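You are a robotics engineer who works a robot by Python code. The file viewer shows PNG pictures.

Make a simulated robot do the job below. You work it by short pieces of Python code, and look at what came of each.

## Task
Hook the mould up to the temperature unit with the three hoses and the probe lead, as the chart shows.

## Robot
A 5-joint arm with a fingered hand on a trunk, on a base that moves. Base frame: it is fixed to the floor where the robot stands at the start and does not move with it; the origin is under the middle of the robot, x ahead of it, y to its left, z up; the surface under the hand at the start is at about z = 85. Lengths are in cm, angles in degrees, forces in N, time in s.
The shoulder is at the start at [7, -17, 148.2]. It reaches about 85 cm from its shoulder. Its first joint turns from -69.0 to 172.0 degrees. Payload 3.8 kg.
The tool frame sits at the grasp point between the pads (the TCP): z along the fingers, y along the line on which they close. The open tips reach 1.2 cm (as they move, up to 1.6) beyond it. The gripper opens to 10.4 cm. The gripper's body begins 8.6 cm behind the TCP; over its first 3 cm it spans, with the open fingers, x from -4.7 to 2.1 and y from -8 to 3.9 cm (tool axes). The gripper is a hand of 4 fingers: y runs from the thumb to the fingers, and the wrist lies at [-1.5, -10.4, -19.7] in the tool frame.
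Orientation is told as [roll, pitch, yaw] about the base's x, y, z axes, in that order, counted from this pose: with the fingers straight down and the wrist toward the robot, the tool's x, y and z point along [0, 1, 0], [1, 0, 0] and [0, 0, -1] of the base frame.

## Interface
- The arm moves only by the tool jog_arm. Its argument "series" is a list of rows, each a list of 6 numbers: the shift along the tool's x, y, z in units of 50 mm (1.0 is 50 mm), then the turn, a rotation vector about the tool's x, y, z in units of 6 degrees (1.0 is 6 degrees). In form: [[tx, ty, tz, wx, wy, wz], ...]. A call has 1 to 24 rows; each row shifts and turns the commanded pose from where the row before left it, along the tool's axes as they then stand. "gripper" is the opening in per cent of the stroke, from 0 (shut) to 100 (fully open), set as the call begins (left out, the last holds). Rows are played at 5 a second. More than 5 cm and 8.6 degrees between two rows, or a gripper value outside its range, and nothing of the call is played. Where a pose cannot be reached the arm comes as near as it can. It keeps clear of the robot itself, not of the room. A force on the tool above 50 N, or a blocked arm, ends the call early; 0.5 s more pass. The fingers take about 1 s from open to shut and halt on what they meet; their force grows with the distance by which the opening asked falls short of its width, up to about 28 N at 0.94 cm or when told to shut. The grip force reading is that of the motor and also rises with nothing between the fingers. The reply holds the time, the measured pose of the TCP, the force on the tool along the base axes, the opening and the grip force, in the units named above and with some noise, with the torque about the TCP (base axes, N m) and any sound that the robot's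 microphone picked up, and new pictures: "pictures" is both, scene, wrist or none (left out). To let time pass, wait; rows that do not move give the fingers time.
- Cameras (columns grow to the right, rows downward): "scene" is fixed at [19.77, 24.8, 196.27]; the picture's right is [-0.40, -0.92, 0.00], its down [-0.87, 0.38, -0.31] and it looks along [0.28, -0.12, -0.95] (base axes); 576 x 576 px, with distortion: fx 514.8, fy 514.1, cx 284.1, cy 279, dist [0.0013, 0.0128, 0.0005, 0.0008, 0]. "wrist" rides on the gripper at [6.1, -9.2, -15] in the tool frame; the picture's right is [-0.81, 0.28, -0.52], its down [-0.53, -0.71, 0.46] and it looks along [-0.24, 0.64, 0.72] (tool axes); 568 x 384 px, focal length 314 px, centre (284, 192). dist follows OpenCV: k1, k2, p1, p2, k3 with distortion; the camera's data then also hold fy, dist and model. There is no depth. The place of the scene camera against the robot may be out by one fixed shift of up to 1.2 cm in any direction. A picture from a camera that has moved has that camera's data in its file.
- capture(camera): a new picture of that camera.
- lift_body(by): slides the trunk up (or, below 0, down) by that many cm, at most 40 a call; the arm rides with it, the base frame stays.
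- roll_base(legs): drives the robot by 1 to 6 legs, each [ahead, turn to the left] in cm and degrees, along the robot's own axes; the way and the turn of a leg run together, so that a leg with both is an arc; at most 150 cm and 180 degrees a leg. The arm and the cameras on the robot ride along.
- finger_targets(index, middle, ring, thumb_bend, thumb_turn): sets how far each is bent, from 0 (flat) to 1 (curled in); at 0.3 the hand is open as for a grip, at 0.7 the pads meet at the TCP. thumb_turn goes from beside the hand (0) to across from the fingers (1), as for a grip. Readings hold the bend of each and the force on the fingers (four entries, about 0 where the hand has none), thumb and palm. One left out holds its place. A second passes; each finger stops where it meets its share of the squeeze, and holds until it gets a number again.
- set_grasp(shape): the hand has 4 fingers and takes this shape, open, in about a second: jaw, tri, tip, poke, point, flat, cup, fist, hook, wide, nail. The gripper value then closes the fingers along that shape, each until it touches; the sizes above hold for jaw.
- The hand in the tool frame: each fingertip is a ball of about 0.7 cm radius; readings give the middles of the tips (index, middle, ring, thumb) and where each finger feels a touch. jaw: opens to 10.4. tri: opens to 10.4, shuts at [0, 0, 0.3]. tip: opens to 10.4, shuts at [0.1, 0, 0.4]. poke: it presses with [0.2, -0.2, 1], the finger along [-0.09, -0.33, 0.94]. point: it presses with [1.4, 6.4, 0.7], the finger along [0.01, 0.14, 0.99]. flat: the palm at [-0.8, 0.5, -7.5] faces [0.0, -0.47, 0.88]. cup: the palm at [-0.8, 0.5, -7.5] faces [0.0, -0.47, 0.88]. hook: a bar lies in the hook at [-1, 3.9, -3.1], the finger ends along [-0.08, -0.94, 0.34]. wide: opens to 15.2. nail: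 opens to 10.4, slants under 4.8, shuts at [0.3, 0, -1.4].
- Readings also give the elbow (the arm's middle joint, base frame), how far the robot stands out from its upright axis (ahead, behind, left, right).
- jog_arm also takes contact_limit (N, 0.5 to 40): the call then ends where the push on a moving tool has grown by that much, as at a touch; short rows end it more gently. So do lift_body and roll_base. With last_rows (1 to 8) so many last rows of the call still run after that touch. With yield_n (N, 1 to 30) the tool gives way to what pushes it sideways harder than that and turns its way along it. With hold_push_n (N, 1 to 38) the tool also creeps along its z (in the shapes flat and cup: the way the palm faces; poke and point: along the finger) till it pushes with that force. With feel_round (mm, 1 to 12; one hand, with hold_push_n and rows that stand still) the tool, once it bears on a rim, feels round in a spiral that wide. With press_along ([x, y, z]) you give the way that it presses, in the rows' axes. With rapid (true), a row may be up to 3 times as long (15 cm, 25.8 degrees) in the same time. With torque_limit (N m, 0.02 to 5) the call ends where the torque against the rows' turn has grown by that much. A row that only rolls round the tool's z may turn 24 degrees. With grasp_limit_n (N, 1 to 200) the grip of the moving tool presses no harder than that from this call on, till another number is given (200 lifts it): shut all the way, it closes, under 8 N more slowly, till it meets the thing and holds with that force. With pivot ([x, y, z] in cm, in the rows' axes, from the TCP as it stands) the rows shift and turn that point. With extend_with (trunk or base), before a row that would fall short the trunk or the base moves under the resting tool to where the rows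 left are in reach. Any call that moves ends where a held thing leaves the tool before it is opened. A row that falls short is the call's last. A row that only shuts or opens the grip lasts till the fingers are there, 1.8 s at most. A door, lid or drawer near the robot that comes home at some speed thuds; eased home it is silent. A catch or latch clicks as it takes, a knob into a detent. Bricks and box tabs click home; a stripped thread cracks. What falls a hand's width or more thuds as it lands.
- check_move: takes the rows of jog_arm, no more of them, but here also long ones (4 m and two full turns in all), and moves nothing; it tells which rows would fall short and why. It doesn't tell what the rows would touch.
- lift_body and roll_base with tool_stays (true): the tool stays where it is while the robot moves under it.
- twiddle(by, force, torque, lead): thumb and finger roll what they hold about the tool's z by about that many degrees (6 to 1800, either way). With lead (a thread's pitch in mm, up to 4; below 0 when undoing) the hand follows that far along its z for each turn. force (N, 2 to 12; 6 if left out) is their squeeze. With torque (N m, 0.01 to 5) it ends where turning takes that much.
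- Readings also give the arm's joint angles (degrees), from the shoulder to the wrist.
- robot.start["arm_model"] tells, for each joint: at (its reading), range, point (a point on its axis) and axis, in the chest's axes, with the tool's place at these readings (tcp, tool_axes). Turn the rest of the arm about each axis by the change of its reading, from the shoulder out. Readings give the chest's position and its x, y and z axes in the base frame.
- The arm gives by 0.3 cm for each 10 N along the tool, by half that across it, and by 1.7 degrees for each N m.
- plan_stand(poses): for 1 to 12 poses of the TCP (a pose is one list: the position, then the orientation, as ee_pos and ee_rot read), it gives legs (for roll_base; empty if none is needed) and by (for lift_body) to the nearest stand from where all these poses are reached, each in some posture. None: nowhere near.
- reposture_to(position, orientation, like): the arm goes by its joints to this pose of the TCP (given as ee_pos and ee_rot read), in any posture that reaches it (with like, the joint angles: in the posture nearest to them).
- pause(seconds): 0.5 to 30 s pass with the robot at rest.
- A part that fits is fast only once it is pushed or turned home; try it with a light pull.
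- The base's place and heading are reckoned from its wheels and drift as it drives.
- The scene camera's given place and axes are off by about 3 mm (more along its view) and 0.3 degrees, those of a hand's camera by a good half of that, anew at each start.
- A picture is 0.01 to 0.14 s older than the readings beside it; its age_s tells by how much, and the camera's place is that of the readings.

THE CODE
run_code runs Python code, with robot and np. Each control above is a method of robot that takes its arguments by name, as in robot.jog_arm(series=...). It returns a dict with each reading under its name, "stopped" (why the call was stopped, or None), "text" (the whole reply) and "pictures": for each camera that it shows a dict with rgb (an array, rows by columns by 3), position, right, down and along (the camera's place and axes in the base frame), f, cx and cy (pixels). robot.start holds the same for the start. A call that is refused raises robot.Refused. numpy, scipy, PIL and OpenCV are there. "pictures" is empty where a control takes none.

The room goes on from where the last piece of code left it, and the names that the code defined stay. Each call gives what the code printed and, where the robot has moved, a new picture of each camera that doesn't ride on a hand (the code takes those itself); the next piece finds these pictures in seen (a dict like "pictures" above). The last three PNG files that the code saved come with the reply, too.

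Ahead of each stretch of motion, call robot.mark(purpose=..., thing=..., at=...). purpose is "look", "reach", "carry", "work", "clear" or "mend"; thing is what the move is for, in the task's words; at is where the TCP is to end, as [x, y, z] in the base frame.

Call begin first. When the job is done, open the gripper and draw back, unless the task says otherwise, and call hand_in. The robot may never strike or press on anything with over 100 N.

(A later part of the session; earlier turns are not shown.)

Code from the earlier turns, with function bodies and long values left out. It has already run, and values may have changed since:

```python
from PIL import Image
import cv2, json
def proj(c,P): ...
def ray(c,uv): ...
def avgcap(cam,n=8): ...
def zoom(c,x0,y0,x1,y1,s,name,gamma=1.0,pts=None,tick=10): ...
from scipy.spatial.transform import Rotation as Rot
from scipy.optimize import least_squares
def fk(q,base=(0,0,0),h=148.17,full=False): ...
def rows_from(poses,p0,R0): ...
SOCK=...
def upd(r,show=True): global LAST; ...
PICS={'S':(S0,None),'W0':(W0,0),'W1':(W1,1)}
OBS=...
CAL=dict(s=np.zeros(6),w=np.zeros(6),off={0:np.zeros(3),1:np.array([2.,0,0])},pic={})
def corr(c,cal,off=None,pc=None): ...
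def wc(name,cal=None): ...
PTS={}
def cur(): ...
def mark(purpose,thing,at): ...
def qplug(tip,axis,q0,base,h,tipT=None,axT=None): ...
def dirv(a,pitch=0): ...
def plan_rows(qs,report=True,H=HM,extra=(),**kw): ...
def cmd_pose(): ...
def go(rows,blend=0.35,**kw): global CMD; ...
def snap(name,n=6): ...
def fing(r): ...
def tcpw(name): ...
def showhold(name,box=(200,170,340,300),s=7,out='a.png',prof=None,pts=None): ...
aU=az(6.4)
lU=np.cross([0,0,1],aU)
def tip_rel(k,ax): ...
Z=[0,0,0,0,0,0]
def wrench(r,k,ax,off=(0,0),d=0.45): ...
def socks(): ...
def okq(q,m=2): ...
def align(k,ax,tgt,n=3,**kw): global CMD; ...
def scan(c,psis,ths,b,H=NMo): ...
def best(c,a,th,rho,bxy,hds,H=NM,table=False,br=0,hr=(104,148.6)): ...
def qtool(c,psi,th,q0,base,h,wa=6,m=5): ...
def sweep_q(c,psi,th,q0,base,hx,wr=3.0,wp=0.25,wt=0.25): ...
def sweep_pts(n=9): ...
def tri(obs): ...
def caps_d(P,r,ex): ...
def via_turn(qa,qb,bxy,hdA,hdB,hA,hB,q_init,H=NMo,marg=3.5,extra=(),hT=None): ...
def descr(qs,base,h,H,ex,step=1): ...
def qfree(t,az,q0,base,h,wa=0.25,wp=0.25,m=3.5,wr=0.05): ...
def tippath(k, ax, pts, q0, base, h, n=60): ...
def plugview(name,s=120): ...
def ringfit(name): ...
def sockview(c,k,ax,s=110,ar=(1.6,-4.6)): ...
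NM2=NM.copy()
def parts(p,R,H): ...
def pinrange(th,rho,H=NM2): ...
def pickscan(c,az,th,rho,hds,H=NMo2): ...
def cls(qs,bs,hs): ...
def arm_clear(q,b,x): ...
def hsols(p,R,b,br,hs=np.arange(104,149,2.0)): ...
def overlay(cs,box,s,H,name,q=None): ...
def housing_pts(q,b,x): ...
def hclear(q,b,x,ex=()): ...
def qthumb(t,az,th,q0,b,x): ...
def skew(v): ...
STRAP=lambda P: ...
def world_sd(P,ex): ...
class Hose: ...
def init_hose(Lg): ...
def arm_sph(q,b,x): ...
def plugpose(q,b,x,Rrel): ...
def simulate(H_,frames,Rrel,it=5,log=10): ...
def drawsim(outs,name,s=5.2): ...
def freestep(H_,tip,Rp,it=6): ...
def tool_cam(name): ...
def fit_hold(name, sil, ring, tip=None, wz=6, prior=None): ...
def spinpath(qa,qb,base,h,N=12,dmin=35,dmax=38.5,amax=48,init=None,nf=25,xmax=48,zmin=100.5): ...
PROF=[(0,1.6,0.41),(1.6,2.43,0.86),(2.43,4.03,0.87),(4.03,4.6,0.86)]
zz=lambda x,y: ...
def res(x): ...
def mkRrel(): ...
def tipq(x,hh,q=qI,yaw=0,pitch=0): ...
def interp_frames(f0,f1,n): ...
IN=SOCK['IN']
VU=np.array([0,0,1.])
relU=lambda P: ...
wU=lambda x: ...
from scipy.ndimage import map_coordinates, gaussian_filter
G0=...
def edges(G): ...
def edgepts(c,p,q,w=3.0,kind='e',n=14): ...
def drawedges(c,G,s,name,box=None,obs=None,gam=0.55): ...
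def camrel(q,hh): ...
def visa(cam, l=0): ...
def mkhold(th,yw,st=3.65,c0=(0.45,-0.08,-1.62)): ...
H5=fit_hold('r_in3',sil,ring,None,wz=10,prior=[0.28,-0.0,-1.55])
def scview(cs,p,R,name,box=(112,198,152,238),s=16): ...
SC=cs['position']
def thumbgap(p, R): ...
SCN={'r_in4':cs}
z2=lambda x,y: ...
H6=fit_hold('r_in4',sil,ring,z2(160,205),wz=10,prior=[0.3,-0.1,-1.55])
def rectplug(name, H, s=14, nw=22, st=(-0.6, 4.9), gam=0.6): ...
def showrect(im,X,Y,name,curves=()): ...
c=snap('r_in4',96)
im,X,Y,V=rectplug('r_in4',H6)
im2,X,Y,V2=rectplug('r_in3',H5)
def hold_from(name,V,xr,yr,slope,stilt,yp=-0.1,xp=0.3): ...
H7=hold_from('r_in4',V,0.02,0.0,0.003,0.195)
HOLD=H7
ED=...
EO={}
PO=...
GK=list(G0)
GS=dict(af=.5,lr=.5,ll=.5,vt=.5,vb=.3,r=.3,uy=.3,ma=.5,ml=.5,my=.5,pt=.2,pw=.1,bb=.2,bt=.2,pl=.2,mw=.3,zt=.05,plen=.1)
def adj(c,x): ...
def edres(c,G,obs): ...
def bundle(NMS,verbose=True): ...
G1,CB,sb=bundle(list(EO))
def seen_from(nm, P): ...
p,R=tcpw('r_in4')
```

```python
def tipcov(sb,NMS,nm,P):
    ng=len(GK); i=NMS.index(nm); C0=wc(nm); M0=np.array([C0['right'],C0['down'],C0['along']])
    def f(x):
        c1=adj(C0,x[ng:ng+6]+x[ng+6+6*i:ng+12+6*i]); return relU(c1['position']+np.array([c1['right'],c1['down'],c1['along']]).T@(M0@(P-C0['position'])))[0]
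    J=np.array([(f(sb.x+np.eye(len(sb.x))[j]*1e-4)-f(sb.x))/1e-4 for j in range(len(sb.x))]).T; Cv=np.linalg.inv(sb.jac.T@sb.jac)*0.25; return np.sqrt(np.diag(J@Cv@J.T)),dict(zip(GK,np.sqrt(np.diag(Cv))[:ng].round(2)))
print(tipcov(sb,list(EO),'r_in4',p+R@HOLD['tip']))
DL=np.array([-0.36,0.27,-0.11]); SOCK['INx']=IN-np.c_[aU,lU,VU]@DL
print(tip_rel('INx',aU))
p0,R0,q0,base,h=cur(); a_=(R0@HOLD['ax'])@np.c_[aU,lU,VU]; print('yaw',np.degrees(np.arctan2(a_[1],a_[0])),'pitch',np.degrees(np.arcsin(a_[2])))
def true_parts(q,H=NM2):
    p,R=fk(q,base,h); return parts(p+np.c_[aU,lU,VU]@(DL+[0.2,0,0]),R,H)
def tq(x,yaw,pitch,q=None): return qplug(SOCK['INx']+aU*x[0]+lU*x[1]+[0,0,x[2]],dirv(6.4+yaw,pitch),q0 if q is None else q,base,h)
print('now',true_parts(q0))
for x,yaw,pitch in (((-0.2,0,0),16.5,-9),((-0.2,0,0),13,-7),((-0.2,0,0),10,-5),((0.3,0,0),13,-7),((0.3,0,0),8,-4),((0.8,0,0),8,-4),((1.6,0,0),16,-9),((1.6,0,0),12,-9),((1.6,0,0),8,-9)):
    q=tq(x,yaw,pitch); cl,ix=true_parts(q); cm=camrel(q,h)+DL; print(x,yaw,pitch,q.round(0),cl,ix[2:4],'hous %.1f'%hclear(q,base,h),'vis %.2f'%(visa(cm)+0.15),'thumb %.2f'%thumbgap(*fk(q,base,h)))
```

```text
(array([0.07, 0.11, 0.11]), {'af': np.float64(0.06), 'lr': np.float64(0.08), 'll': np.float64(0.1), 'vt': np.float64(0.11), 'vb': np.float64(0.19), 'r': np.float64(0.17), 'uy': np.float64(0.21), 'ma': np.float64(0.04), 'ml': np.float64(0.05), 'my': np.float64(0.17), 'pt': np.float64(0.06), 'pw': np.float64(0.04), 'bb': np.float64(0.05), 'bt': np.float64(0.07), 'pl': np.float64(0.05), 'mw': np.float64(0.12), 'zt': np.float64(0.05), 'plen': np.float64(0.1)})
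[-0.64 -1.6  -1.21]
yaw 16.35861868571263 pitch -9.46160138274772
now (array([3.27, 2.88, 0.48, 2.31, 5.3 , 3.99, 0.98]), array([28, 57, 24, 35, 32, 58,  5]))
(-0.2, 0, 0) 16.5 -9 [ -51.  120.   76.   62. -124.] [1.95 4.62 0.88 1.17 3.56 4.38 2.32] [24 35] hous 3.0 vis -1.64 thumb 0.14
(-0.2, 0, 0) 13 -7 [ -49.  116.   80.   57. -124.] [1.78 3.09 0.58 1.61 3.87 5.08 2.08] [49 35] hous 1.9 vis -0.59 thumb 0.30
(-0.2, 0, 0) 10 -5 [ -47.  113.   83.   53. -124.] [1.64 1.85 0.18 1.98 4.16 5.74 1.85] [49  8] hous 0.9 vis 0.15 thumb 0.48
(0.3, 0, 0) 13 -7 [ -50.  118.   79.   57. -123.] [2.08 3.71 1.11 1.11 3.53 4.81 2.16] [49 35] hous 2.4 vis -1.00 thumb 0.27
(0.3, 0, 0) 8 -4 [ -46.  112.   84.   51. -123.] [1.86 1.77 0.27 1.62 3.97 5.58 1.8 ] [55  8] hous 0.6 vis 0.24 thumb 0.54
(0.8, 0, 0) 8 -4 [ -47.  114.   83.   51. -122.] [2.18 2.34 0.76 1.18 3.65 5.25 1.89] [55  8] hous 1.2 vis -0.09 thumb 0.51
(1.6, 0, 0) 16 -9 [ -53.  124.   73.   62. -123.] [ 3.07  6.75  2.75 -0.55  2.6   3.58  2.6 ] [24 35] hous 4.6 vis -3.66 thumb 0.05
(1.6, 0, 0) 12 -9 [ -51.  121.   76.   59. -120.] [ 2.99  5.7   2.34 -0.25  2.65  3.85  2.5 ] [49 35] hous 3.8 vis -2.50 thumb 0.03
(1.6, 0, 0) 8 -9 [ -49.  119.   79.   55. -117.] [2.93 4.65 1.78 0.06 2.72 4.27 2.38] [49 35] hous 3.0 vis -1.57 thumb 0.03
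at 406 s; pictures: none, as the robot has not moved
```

```python
qs=tippath('INx',aU,[(-0.42,-0.7,-0.55,13.5,-7.2),(-0.3,0,-0.1,11.3,-5.7)],q0,base,h,n=21)
for q in qs[::4]: print(q.round(0),true_parts(q)[0],'hous %.1f'%hclear(q,base,h))
ok=min(true_parts(q)[0].min() for q in qs)>0.15
rows,poses=plan_rows(qs,report=False,vmax=0.5,wmax=2); t=robot.check_move(series=rows)['text']; print(len(rows),t,ok)
if ok and t.startswith('every row'):
    r=go(rows+[Z,Z],contact_limit=3.5); fing(r); print(tip_rel('INx',aU)); wrench(r,'INx',aU); print(r['torque'])
    c=snap('r_in5',64); drawedges(adj(c,np.r_[DL,0,0,0]),G1,2,'b.png')
    zoom(c,210,175,320,280,9,'a.png',0.5,[SOCK['INx']],tick=5)
    cs=corr(avgcap('scene',64),CAL['s']); SCN['r_in5']=cs; p,R=tcpw('r_in5'); scview(cs,p+np.c_[aU,lU,VU]@DL,R,'c.png')
```

```text
[ -53.  118.   75.   63. -126.] [3.27 2.88 0.48 2.31 5.3  3.99 0.98] hous 2.2
[ -52.  117.   76.   61. -126.] [2.95 2.71 0.47 2.19 5.03 4.29 1.18] hous 2.0
[ -51.  117.   77.   60. -125.] [2.62 2.55 0.45 2.1  4.78 4.59 1.37] hous 1.7
[ -50.  116.   79.   58. -125.] [2.29 2.42 0.43 2.02 4.56 4.89 1.54] hous 1.4
[ -49.  115.   80.   57. -124.] [1.96 2.3  0.34 1.96 4.36 5.19 1.69] hous 1.2
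[ -48.  114.   82.   55. -124.] [1.64 2.23 0.25 1.93 4.19 5.5  1.83] hous 1.1
7 every row is in reach
fingertips at the last pose, as now bent (base frame): [[72.1, 36.8, 90.0], [72.2, 32.4, 92.1], [70.9, 31.2, 92.2], [72.0, 37.1, 92.6]] True
t 407.8 stop None pos [71.28, 38.13, 90.92] rot [22.6, 81.3, -48.8] F [1.6, 1.0, 0.7] gap 1.12 gf 27.9
   q [-47.6, 114.0, 81.6, 55.1, -124.3] base [10.85, 41.19, 35.8] chest [10.77, 41.38, 115.34]
   | mean force: [2.15, 0.81, -0.06]
   | touch: [[0.37, 0.86, -1.44], -, -, [0.17, -0.85, -1.5]]
   | joints allow a turn about the tool's z of: [0.0, 0.0]
   meas-cmd [-0.02 -0.1  -0.23] [ 0.24 -0.33 -0.25]
  ff [25.7, 0.0, 0.1, 0.0, 26.1, 0.0] tips [0.25, 1.17, -1.35] [0.26, -1.44, -1.51] touch [[0.37, 0.86, -1.44], None, None, [0.17, -0.85, -1.5]] bend [0.74, 1.0, 1.0, 0.5, 1.0]
[-0.33 -0.07 -0.33]
  F [ 2.22  0.6  -0.06] M about hole [-0.03  0.05  0.04]
[-0.04, 0.06, 0.08]
at 408 s; pictures: scene, b.png, a.png, c.png
```

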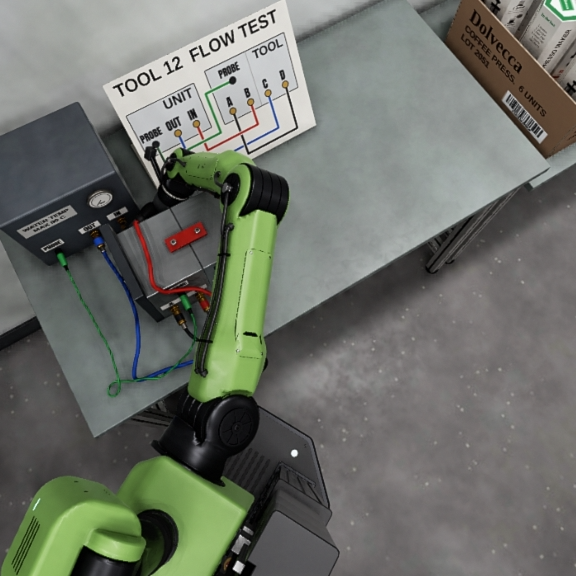

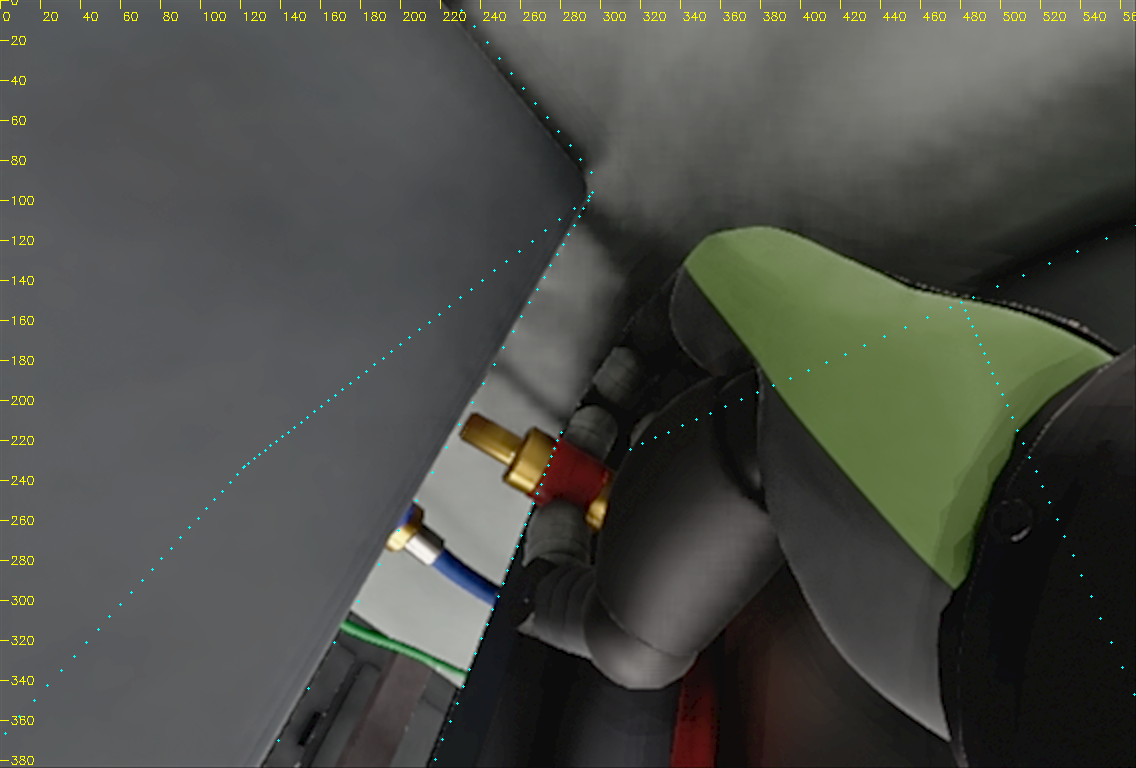

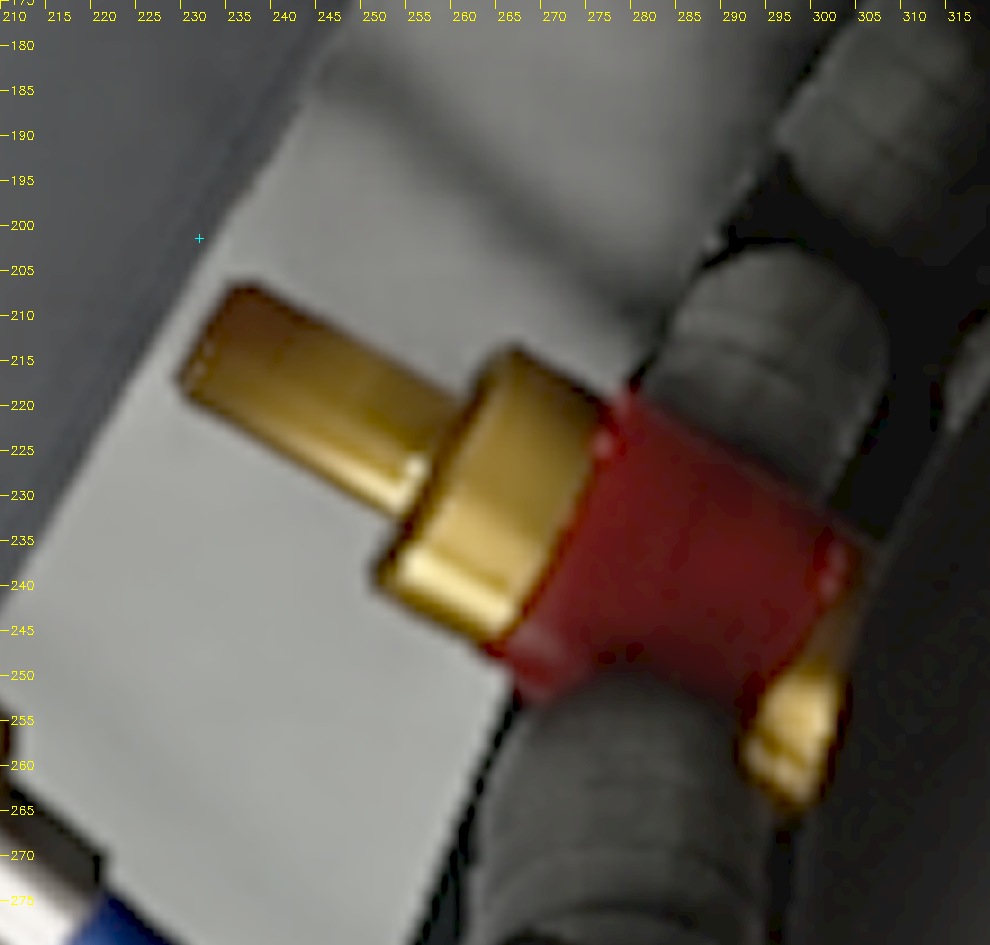

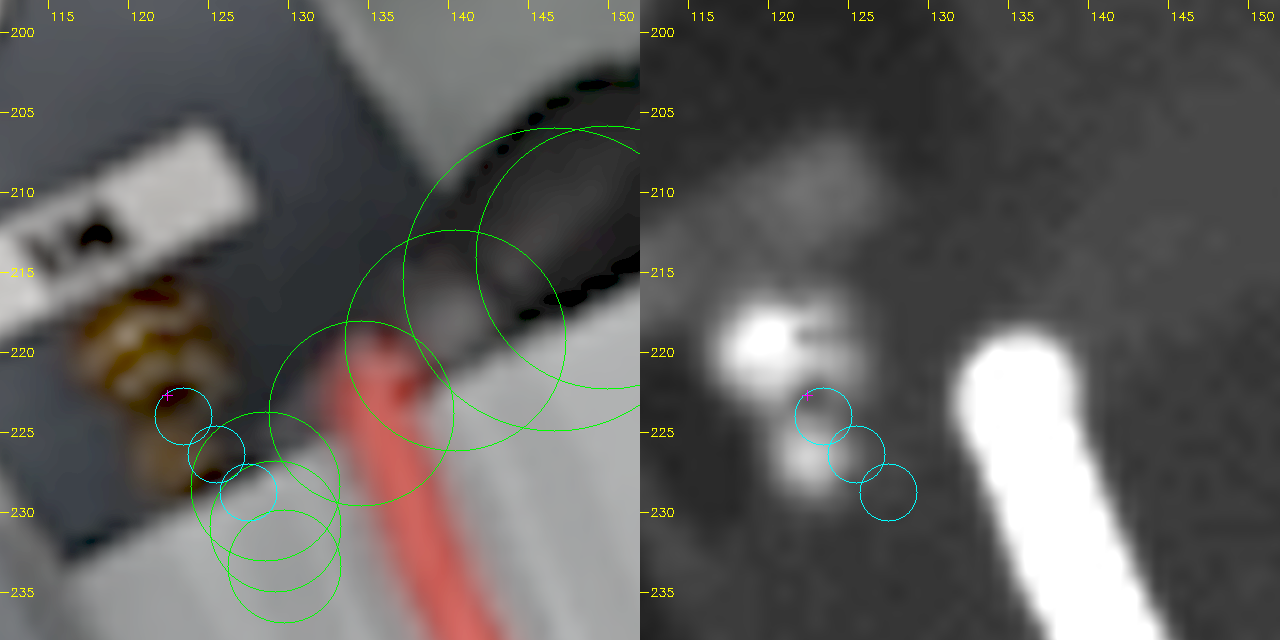

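```python
p,R=tcpw('r_in5'); c=wc('r_in5')
# rough hold for rectifying
Hr=mkhold(9,5,3.55,(0.26,-0.1,-1.6))
im,X,Y,V=rectplug('r_in5',Hr); showrect(im,X,Y,'a.png')
ED['r_in5']=dict(U_fr=((289,107),(134,378)),U_rb=((226,5),(288,79)),P_bo=((255,280),(216,378)))
EO['r_in5']={k:edgepts(c,*v,3.0)[0] for k,v in ED['r_in5'].items()}; print(EO['r_in5'])
G1,CB,sb=bundle(list(EO))
cs=corr(avgcap('scene',128),CAL['s']); SCN['r_in5']=cs
def screct(cs,cs0,name):
    s=200; A=np.arange(1.8,-2.4,-1/s); L=np.arange(1.5,-1.5,-1/s); AA,LL=np.meshgrid(A,L,indexing='ij'); ims=[]
    for cam in (cs,cs0):
        uv=proj(cam,(IN+AA[...,None]*aU+LL[...,None]*lU).reshape(-1,3)).reshape(AA.shape+(2,)); ims.append(np.dstack([map_coordinates(cam['rgb'][...,i].astype(float),[uv[...,1],uv[...,0]],order=3) for i in range(3)]).clip(0,255))
    out=[]
    for im in ((255*(ims[0]/140.).clip(0,1)**0.7),np.dstack([np.clip(((ims[0]-ims[1])[...,0]-(ims[0]-ims[1])[...,2])*6+60,0,255)]*3)):
        im=im.astype(np.uint8).copy()
        for y in np.arange(-1,1.1,0.5): q=int((1.5-y)*s); cv2.line(im,(q,0),(q,im.shape[0]),(0,120,120),1); cv2.putText(im,'%g'%y,(q+2,14),0,0.4,(255,255,0),1)
        for x in np.arange(-2,1.6,0.5): r_=int((1.8-x)*s); cv2.line(im,(0,r_),(im.shape[1] if x==0 else 20,r_),(0,160,160),1); cv2.putText(im,'%g'%x,(22,r_+4),0,0.4,(255,255,0),1)
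        out.append(im)
    Image.fromarray(np.hstack(out)).save(name)
screct(cs,SCN['r_in4'],'b.png')
```

```text
{'U_fr': array([[283.53, 116.72],
       [136.93, 366.83]]), 'U_rb': array([[227.24,   8.46],
       [283.92,  77.92]]), 'P_bo': array([[253.69, 283.53],
       [218.21, 374.83]])}
W1 pose [-0.02  0.   -0.01 -0.02 -0.03  0.05] 
    {'U_fr': [-0.0, 0.1], 'P_bo': [0.3, 0.2], 'P_to': [-0.1, 0.2], 'P_ti': [-0.6, -0.1]} pts rms 0.24
h9 pose [ 0.11 -0.01 -0.03  0.06  0.06 -0.27] 
    {'U_fr': [-0.0, -0.1], 'P_bo': [0.1, 0.0]} pts rms 0.21
f4 pose [ 0.19 -0.02 -0.23 -0.11 -0.13 -0.32] 
    {'P_bo': [-0.1, 0.4]} pts rms 0.39
S pose [-0.06 -0.1  -0.17  0.13 -0.03 -0.09] 
    {'U_fr': [0.2, 0.4], 'U_fl': [0.1, -0.1], 'P_to': [-0.1, -0.4], 'B_tb': [-0.4, -0.2], 'B_ph': [0.1, 0.2]} pts rms 0.24
r_mid3 pose [-0.09 -0.01 -0.3   0.16  0.02  0.07] 
    {'U_rb': [0.7, -0.5], 'U_fb': [-0.2, -0.1], 'P_bo': [-0.3, -0.3], 'P_to': [0.3, 0.8], 'P_ti': [-0.0, -0.4], 'B_tb': [0.1, -0.0], 'B_tl': [0.1, -0.1], 'B_ph': [-0.1, -0.1], 'R_bo': [-0.3, 0.2], 'R_ti': [-0.3, 0.3], 'U_lt': [0.1, -0.0]} pts rms 0.78
r_in0 pose [-0.35  0.22 -0.13 -0.02 -0.09 -0.26] 
    {'U_ft': [0.1, 0.0], 'U_lt': [0.1, -0.1], 'U_fr': [-0.2, -0.7], 'P_bo': [-0.2, 0.1], 'P_to': [0.5, 0.4], 'B_tb': [0.4, 0.3], 'B_pv': [0.2, -0.2], 'B_ph': [-0.4, -0.2], 'B_tl': [0.1, 0.4]} pts rms 0.00
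r_in1 pose [-0.44  0.21 -0.17 -0.08 -0.08 -0.26] 
    {'U_ft': [0.1, -0.0], 'U_fr': [0.0, -0.1], 'P_bo': [0.0, 0.0], 'P_to': [0.2, 0.3], 'B_tb': [-0.1, -0.2], 'B_pv': [0.2, 0.3]} pts rms 0.00
r_in2 pose [-0.39  0.19 -0.14 -0.09 -0.07 -0.22] 
    {'U_fr': [0.0, -0.1], 'U_rb': [-0.1, -0.2], 'B_tb': [-0.0, 0.1], 'B_tl': [-0.2, 0.1]} pts rms 0.00
r_in3 pose [-0.26  0.22 -0.16 -0.1  -0.13 -0.26] 
    {'U_fr': [0.2, 0.1], 'U_rb': [-0.4, -0.4]} pts rms 0.00
r_in4 pose [-0.4   0.33 -0.12 -0.02  0.02 -0.13] 
    {'U_fr': [-0.2, 0.3], 'U_rb': [0.5, 0.5], 'P_bo': [-0.2, -0.3]} pts rms 0.00
r_in5 pose [-0.43  0.16 -0.15 -0.07 -0.14 -0.21] 
    {'U_fr': [0.2, -0.2], 'U_rb': [-0.2, -0.2], 'P_bo': [0.1, -0.0]} pts rms 0.00
{'af': 1.32, 'lr': -4.37, 'll': 19.36, 'vt': 16.53, 'vb': -5.79, 'r': 0.45, 'uy': 0.14, 'ma': -5.35, 'ml': 3.59, 'my': -0.39, 'pt': 12.17, 'pw': 1.9, 'bb': 2.04, 'bt': 10.13, 'pl': 13.88, 'mw': 27.75, 'zt': -6.11, 'plen': 17.0}
common [-0.38  0.21 -0.14 -0.06 -0.08 -0.22]
at 408 s; pictures: a.png, b.png
```

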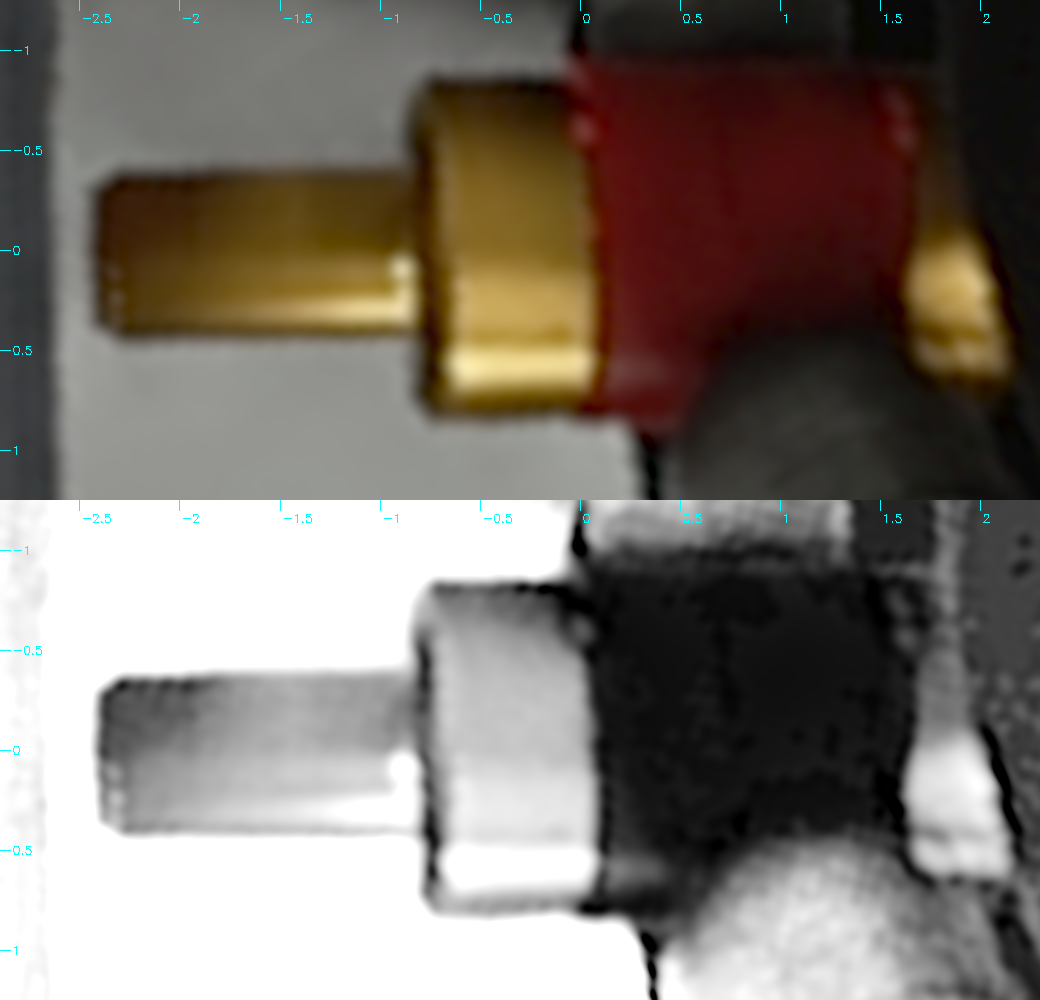

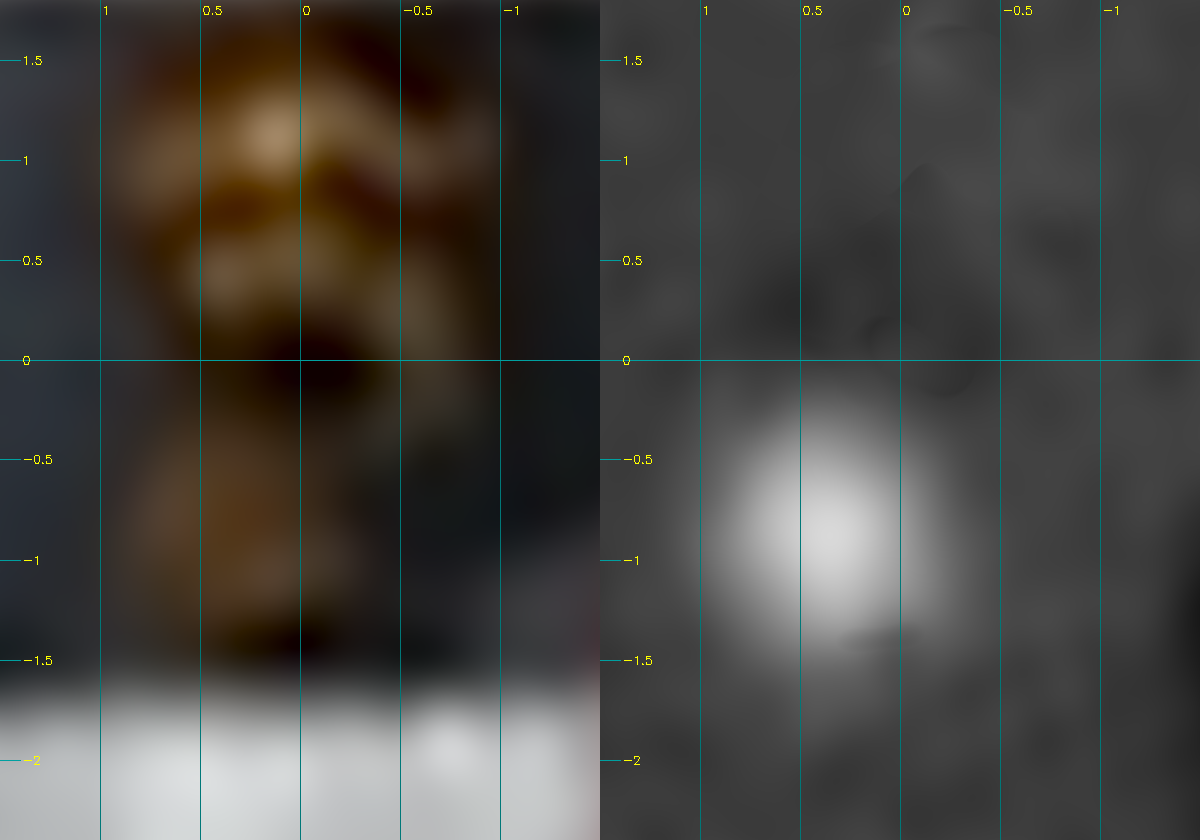

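```python
H8=hold_from('r_in5',V,-0.01,-0.02,-0.026,0.105,yp=-0.1,xp=0.26); H8['tip']=H8['tip']-H8['ax']*0.04; HOLD=H8; print(H8)
p,R=tcpw('r_in5'); tw=seen_from('r_in5',p+R@HOLD['tip']); a_=(R@HOLD['ax'])@np.c_[aU,lU,VU]
print('tip',relU(tw),'axis yaw %.1f pitch %.1f'%(np.degrees(np.arctan2(a_[1],a_[0])),np.degrees(np.arcsin(a_[2]))))
o=CB['r_in5']['position']; u=(tw-o)/np.linalg.norm(tw-o)
for dd in (-0.3,-0.15,0,0.15,0.3):
    P=tw+u*dd; v_=P-SC; Q=SC+v_*((IN[2]-SC[2])/v_[2]); print(dd,relU(P),'scene apparent',relU(Q)[0,:2])
print('by cur',tip_rel('INx',aU))
```

```text
depth 17.14 pinch [ 0.26 -0.1  -1.69] station 3.61 theta 9.8 yaw 3.8
{'tip': array([ 3.77,  0.13, -1.08]), 'ax': array([0.98, 0.07, 0.17])}
tip [[-0.49  0.42 -0.04]] axis yaw 22.3 pitch -1.8
-0.3 [[-0.41  0.21  0.16]] scene apparent [-0.32  0.22]
-0.15 [[-0.45  0.31  0.06]] scene apparent [-0.41  0.32]
0 [[-0.49  0.42 -0.04]] scene apparent [-0.51  0.41]
0.15 [[-0.53  0.52 -0.14]] scene apparent [-0.61  0.51]
0.3 [[-0.57  0.62 -0.24]] scene apparent [-0.7   0.61]
by cur [-0.53  0.51 -0.09]
at 408 s; pictures: none, as the robot has not moved
```

```python
Mu=np.c_[aU,lU,VU]
t_=tip_rel('INx',aU); SOCK['INx']=SOCK['INx']+Mu@(t_-np.array([-0.50,0.43,-0.04])); DL=relU(IN)[0]-relU(SOCK['INx'])[0]; print(DL,tip_rel('INx',aU))
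p0,R0,q0,base,h=cur(); pa,Ra=fk(q0,base,h); print('fk-meas',(pa-p0)@Mu, 'cmd-meas',(cmd_pose()[0]-p0)@Mu)
def relrows(steps):
    # steps: list of (pinch shift (a,l,v), yaw change, pitch change) from the present pose; rows relative to the arm's own model pose
    p0,R0,q0,base,h=cur(); pa,Ra=fk(q0,base,h); c0=np.array([0.26,-0.1,-1.65]); P0=pa+Ra@c0; x0=(Ra@np.array([1.,0,0]))@Mu; az0=np.degrees(np.arctan2(x0[1],x0[0])); el0=np.degrees(np.arcsin(x0[2])); q=q0; poses=[]; qs=[]
    for d,dy,dp in steps:
        q=qplug(P0+Mu@np.array(d,float),dirv(6.4+az0+dy,el0+dp),q,base,h,tipT=c0,axT=np.array([1.,0,0])); qs.append(q); poses.append(fk(q,base,h))
    return rows_from(poses,pa,Ra),qs
st=[((0.08,-0.16,0.02),0,0),((0.2,-0.32,0.04),0,0),((0.33,-0.38,0.04),0,0),((0.46,-0.38,0.04),0,0),((0.58,-0.37,0.04),0,0),((0.7,-0.35,0.04),0,0),((0.82,-0.32,0.04),0,0),((0.92,-0.29,0.04),0,0)]
rows,qs=relrows(st); print(true_parts(qs[-1])[0],hclear(qs[-1],base,h)); print(robot.check_move(series=rows)['text'])
```

```text
[-0.33  0.19 -0.06] [-0.5   0.43 -0.04]
fk-meas [-0.03  0.15  0.14] cmd-meas [0.02 0.06 0.15]
[2.42 2.85 1.2  1.17 3.69 4.92 1.93] 1.6969574664681797
every row is in reach
fingertips at the last pose, as now bent (base frame): [[73.1, 36.6, 90.1], [73.1, 32.2, 92.3], [71.8, 31.1, 92.4], [72.7, 36.8, 92.6]]
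at 408 s; pictures: scene
```

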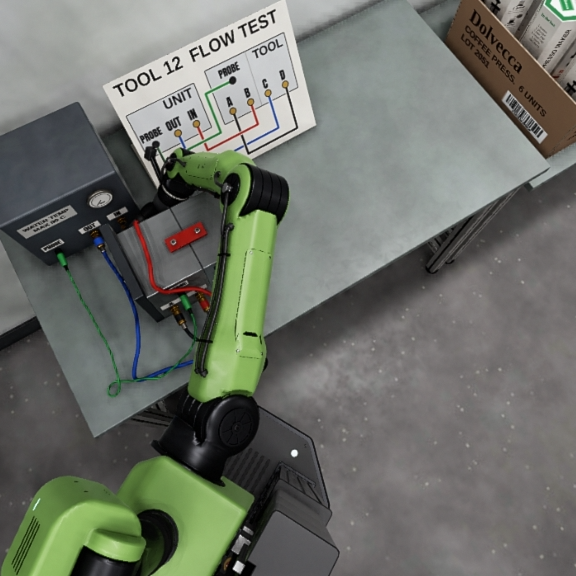

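```python
mark('work','red hose plug into IN',IN-aU*2.0)
r=upd(robot.jog_arm(series=rows+[Z,Z],contact_limit=4.5)); CMD=None; fing(r); print(tip_rel('INx',aU)); wrench(r,'INx',aU,d=0.2); print(r['torque'])
c=snap('r_in6',48); zoom(c,210,175,320,280,9,'a.png',0.5,[SOCK['INx']],tick=5)
cs=corr(avgcap('scene',96),CAL['s']); SCN['r_in6']=cs; screct(cs,SCN['r_in4'],'b.png')
```

```text
t 410.4 stop stopped in row 9: the force on the tool changed by as much as was asked; the commanded pose now lies on the row's line, as far along as the tool got pos [71.96, 37.85, 91.03] rot [17.8, 80.0, -53.8] F [-1.3, 0.1, -0.1] gap 1.15 gf 27.9
   q [-48.3, 115.2, 79.8, 55.8, -123.6] base [10.85, 41.19, 35.7] chest [10.73, 41.22, 115.24]
   | touch: [[0.32, 0.82, -1.44], -, -, [0.13, -0.89, -1.49]]
   | joints allow a turn about the tool's z of: [0.0, 0.0]
   | stopped in row 9: the force on the tool changed by as much as was asked; the commanded pose now lies on the row's line, as far along as the tool got
  ff [25.9, 0.0, 0.0, 0.1, 26.0, 0.0] tips [0.3, 1.21, -1.56] [0.2, -1.45, -1.6] touch [[0.32, 0.82, -1.44], None, None, [0.13, -0.89, -1.49]] bend [0.74, 1.0, 1.0, 0.5, 1.0]
[0.15 0.07 0.08]
  F [-1.28  0.23 -0.1 ] M about hole [-0.01  0.1  -0.02]
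[-0.02, 0.1, -0.01]
at 410 s; pictures: scene, a.png, b.png
```

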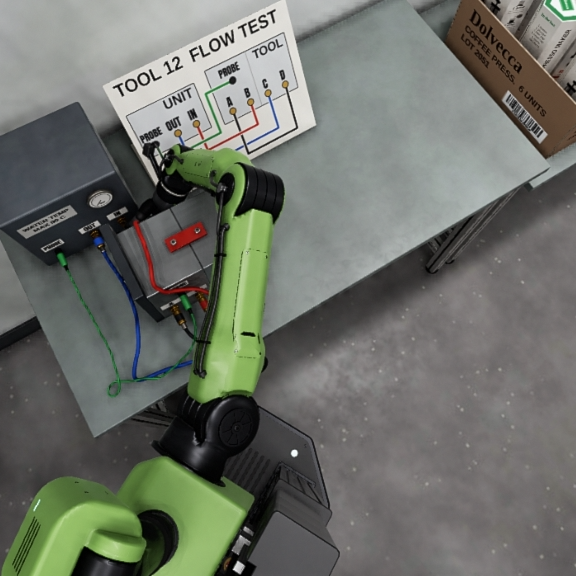

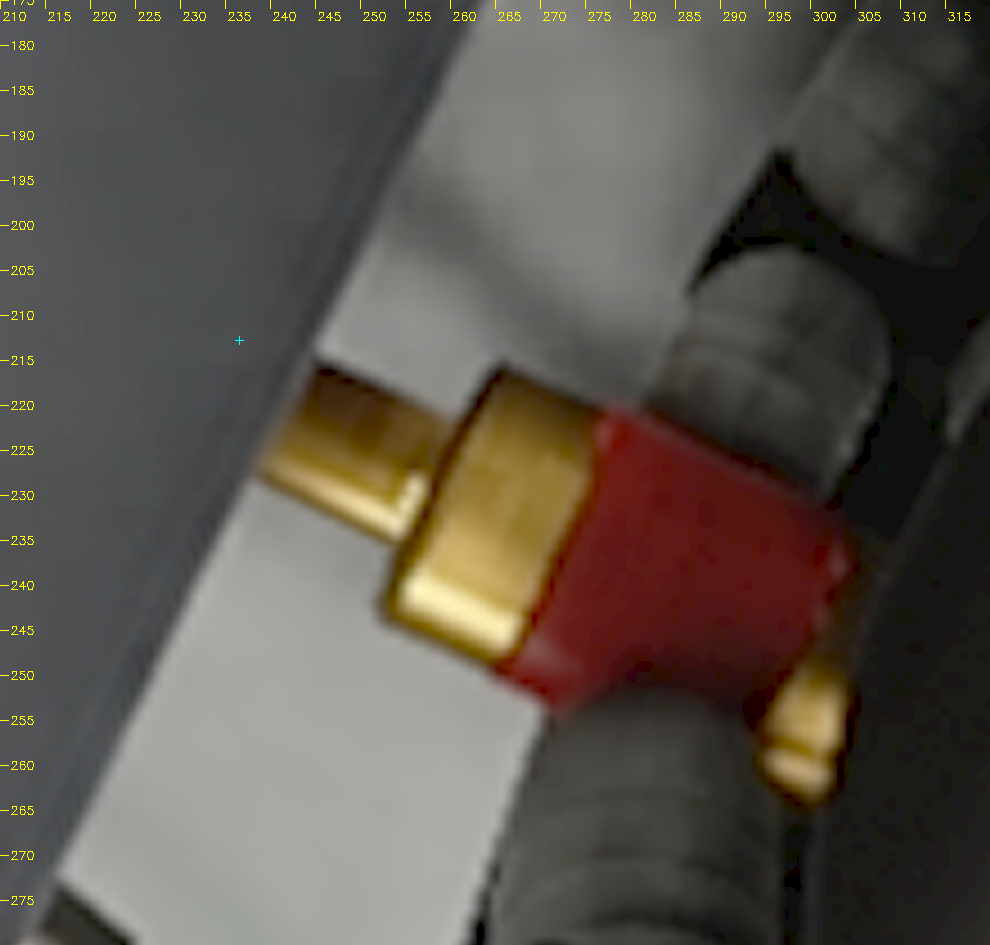

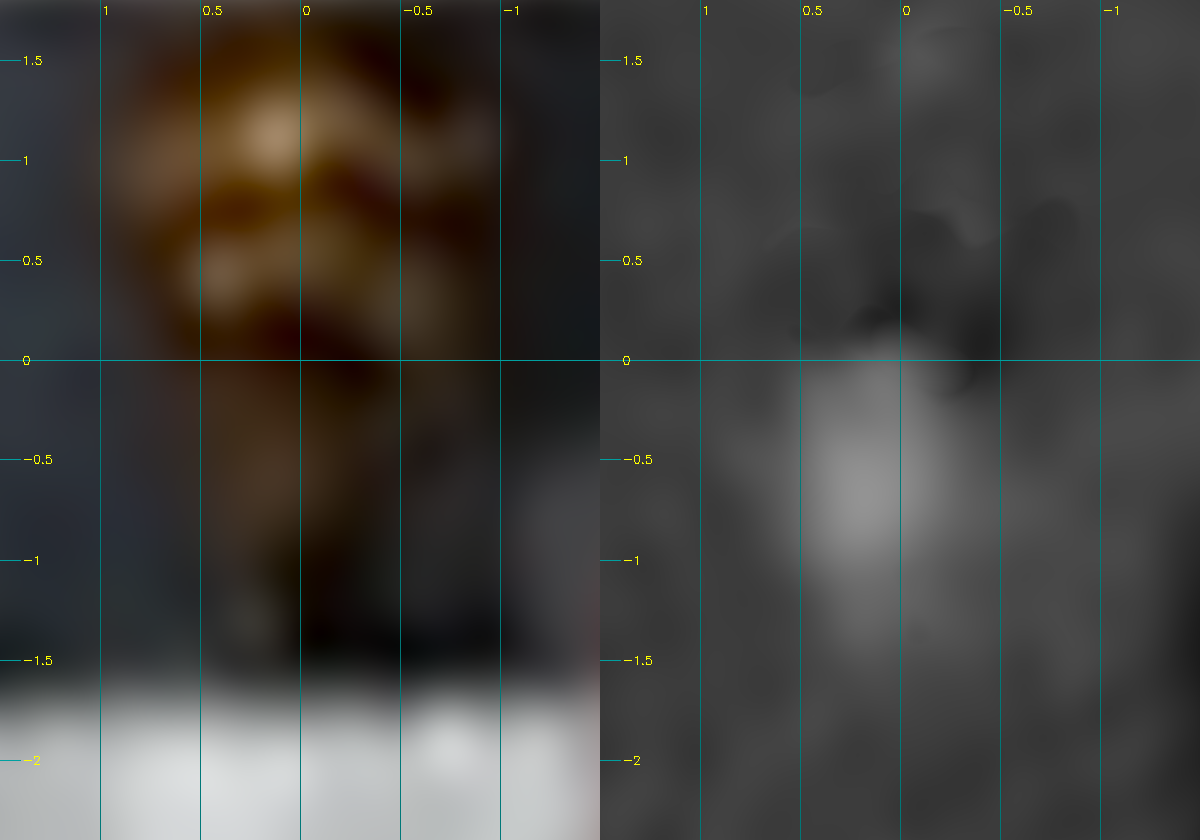

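```python
c=wc('r_in6'); Hr=mkhold(11,2,3.5,(0.25,-0.1,-1.7))
im,X,Y,V=rectplug('r_in6',Hr); showrect(im,X,Y,'a.png')
drawedges(adj(c,np.r_[-0.4,0.2,-0.15,0,0,-0.2]),G1,2,'b.png')
```

```text
at 410 s; pictures: a.png, b.png
```

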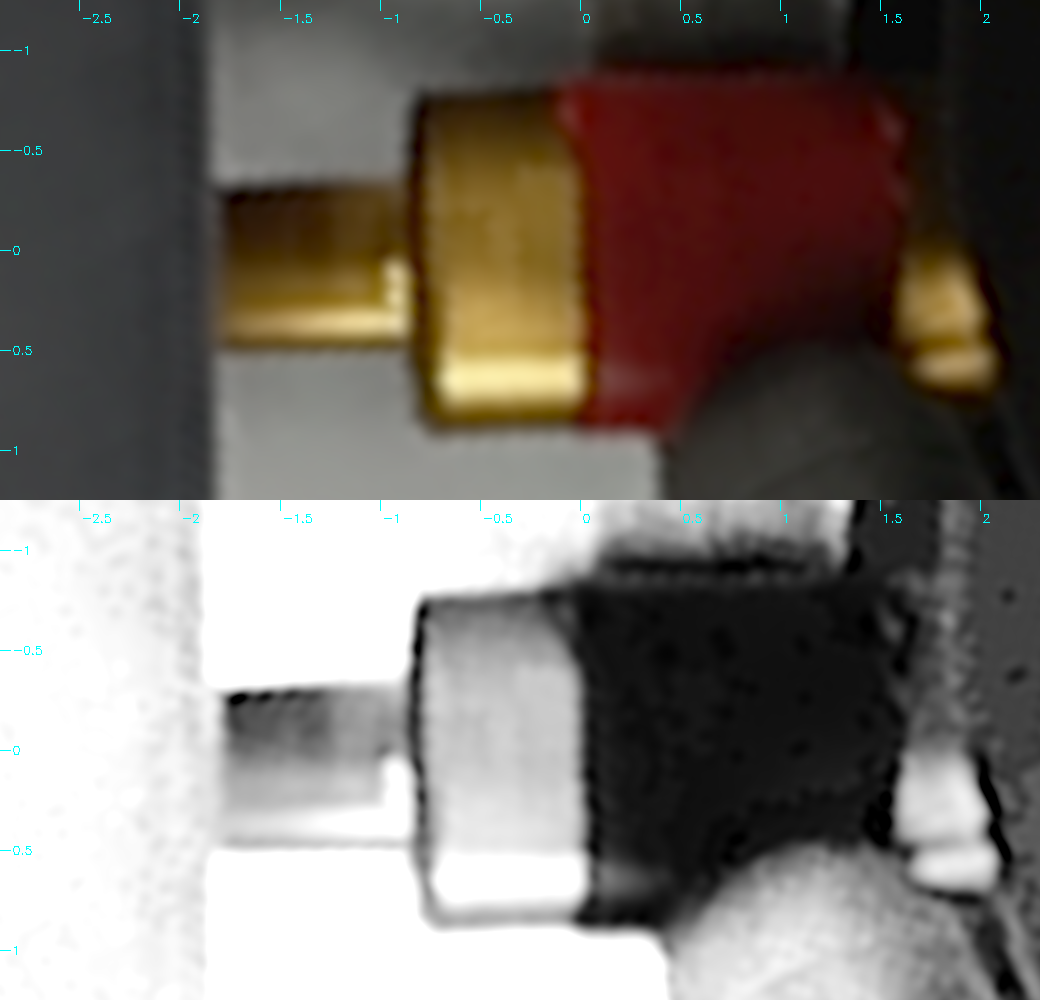

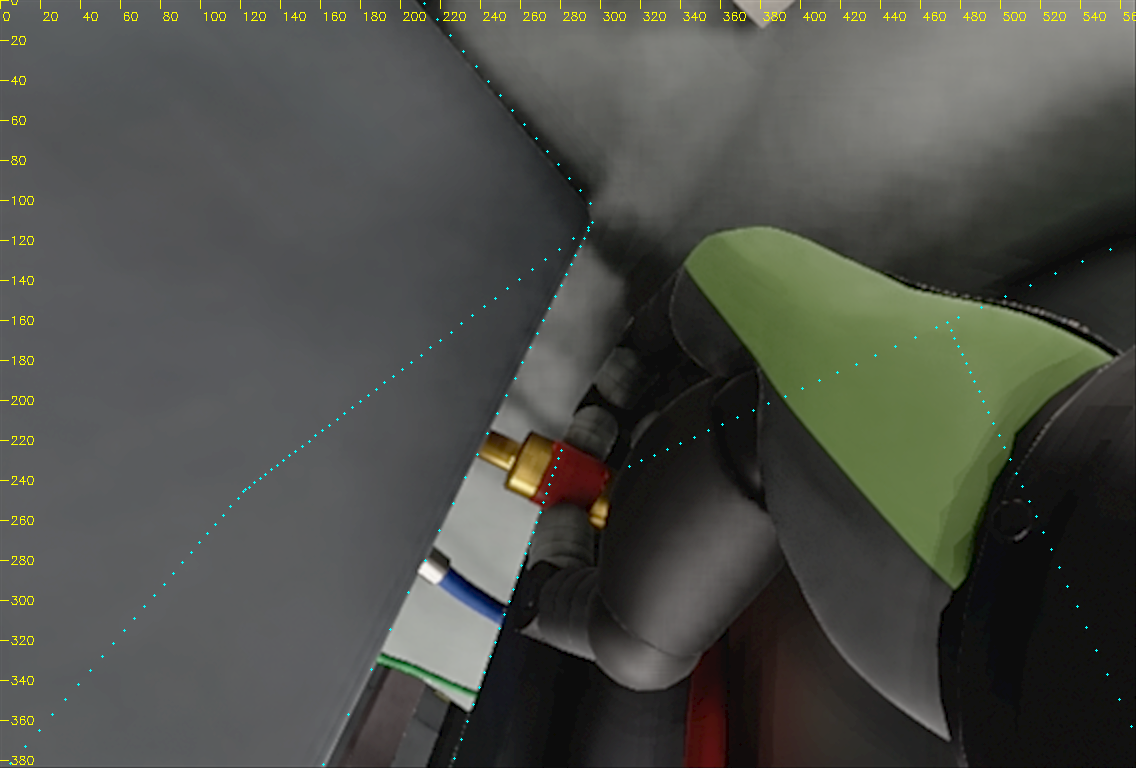

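```python
ED['r_in6']=dict(U_fr=((290,125),(162,378)),U_rb=((213,5),(288,92)),P_bo=((258,290),(227,378)))
EO['r_in6']={k:edgepts(c,*v,3.0)[0] for k,v in ED['r_in6'].items()}
G1,CB,sb=bundle(list(EO),False)
def tipreport(nm):
    p,R=tcpw(nm); tw=seen_from(nm,p+R@HOLD['tip']); a_=(R@HOLD['ax'])@Mu; v_=tw-SC; Q=SC+v_*((IN[2]-SC[2])/v_[2])
    print('tip',relU(tw)[0],'yaw %.1f pitch %.1f'%(np.degrees(np.arctan2(a_[1],a_[0])),np.degrees(np.arcsin(a_[2]))),'scene apparent',relU(Q)[0,:2],'pinch',relU(seen_from(nm,p+R@np.array([0.26,-0.1,-1.65])))[0],'by cur',tip_rel('INx',aU))
H9=hold_from('r_in6',V,-0.045,0.03,-0.036,0.06,yp=-0.1,xp=0.25); H9['tip']=H9['tip']-H9['ax']*0.04; HOLD=H9; tipreport('r_in6')
```

```text
depth 17.18 pinch [ 0.25 -0.1  -1.72] station 3.58 theta 14.5 yaw 1.8
tip [0.05 0.26 0.05] yaw 27.0 pitch -1.2 scene apparent [0.08 0.27] pinch [-3.11 -1.26  0.12] by cur [-0.01  0.31  0.15]
at 410 s; pictures: none, as the robot has not moved
```

```python
r=upd(robot.pause(seconds=0.6)); fing(r); wrench(r,'INx',aU,d=0.0); print(r['torque'],r.get('mean force'))
c=snap('r_in7',48); im,X,Y,V=rectplug('r_in7',Hr); showrect(im,X,Y,'a.png')
# earlier close views of a free socket, for its hole size
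zoom(wc('W1'),125,150,170,195,18,'b.png',0.6,[SOCK['OUT']],tick=5)
print([n for n in PICS])
```

```text
t 411.0 stop None pos [71.95, 37.85, 91.03] rot [17.9, 80.0, -53.7] F [-1.9, -0.9, -0.3] gap 1.14 gf 27.5
   q [-48.4, 115.2, 79.8, 55.8, -123.6] base [10.85, 41.19, 35.8] chest [10.72, 41.21, 115.24]
   | mean force: [-2.43, -1.27, 0.24]
   | touch: [[0.42, 0.82, -1.45], -, -, [0.14, -0.89, -1.49]]
  ff [25.3, 0.1, 0.0, 0.1, 25.7, 0.1] tips [0.3, 1.21, -1.56] [0.2, -1.45, -1.6] touch [[0.42, 0.82, -1.45], None, None, [0.14, -0.89, -1.49]] bend [0.74, 1.0, 1.0, 0.5, 1.0]
  F [-2.54 -1.03  0.24] M about hole [-0.06  0.07  0.03]
[-0.06, 0.05, -0.02] [-2.43, -1.27, 0.24]
['S', 'W0', 'W1', 'W2', 'W3', 'W4', 'W5', 'W6', 'W7', 'W8', 'W9', 'W10', 'W11', 'W12', 'W13', 'W14', 'W15', 'W16', 'W17', 'W18', 'W19', 'W20', 'W21', 'W22', 'W23', 'W24', 'W25', 'W26', 'W27', 'W28', 'W29', 'W30', 'W31', 'W32', 'W33', 'W34', 'W35', 'W36', 'W37', 'b1', 'b2', 'b3', 'b4', 'b5', 'b6', 'b7', 'b8', 'b9', 'b10', 'k1', 'k2', 'k3', 'f1', 'f2', 'f3', 'f4', 'f5', 'f6', 'f7', 'f8', 'f9', 'f10', 'k4', 'k5', 'k6', 'k7', 'k8', 'k9', 'k10', 'k11', 'k12', 'g1', 'g2', 'g3', 'g4', 'g5', 'g6', 'g7', 'g8', 'g9', 'g10', 'g11', 'g12', 'h1', 'h2', 'h3', 'h4', 'h5', 'h6', 'h7', 'h8', 'h9', 'h10', 'h11', 'h12', 'h13', 'h14', 'r0', 'r1', 'r2', 'r3', 'r4', 'r5', 'r6', 'r7', 'r8', 'r9', 'r10', 'r11', 'r12', 'r13', 'r14', 'r15', 'r16', 's0', 's1', 's2', 's3', 's4', 's5', 's6', 's7', 't0', 't1', 't2', 'r_mid', 'r_mid2', 'r_mid3', 'r_in0', 'r_in1', 'r_in2', 'r_in3', 'r_in4', 'r_in5', 'r_in6', 'r_in7']
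at 411 s; pictures: scene, a.png, b.png
```

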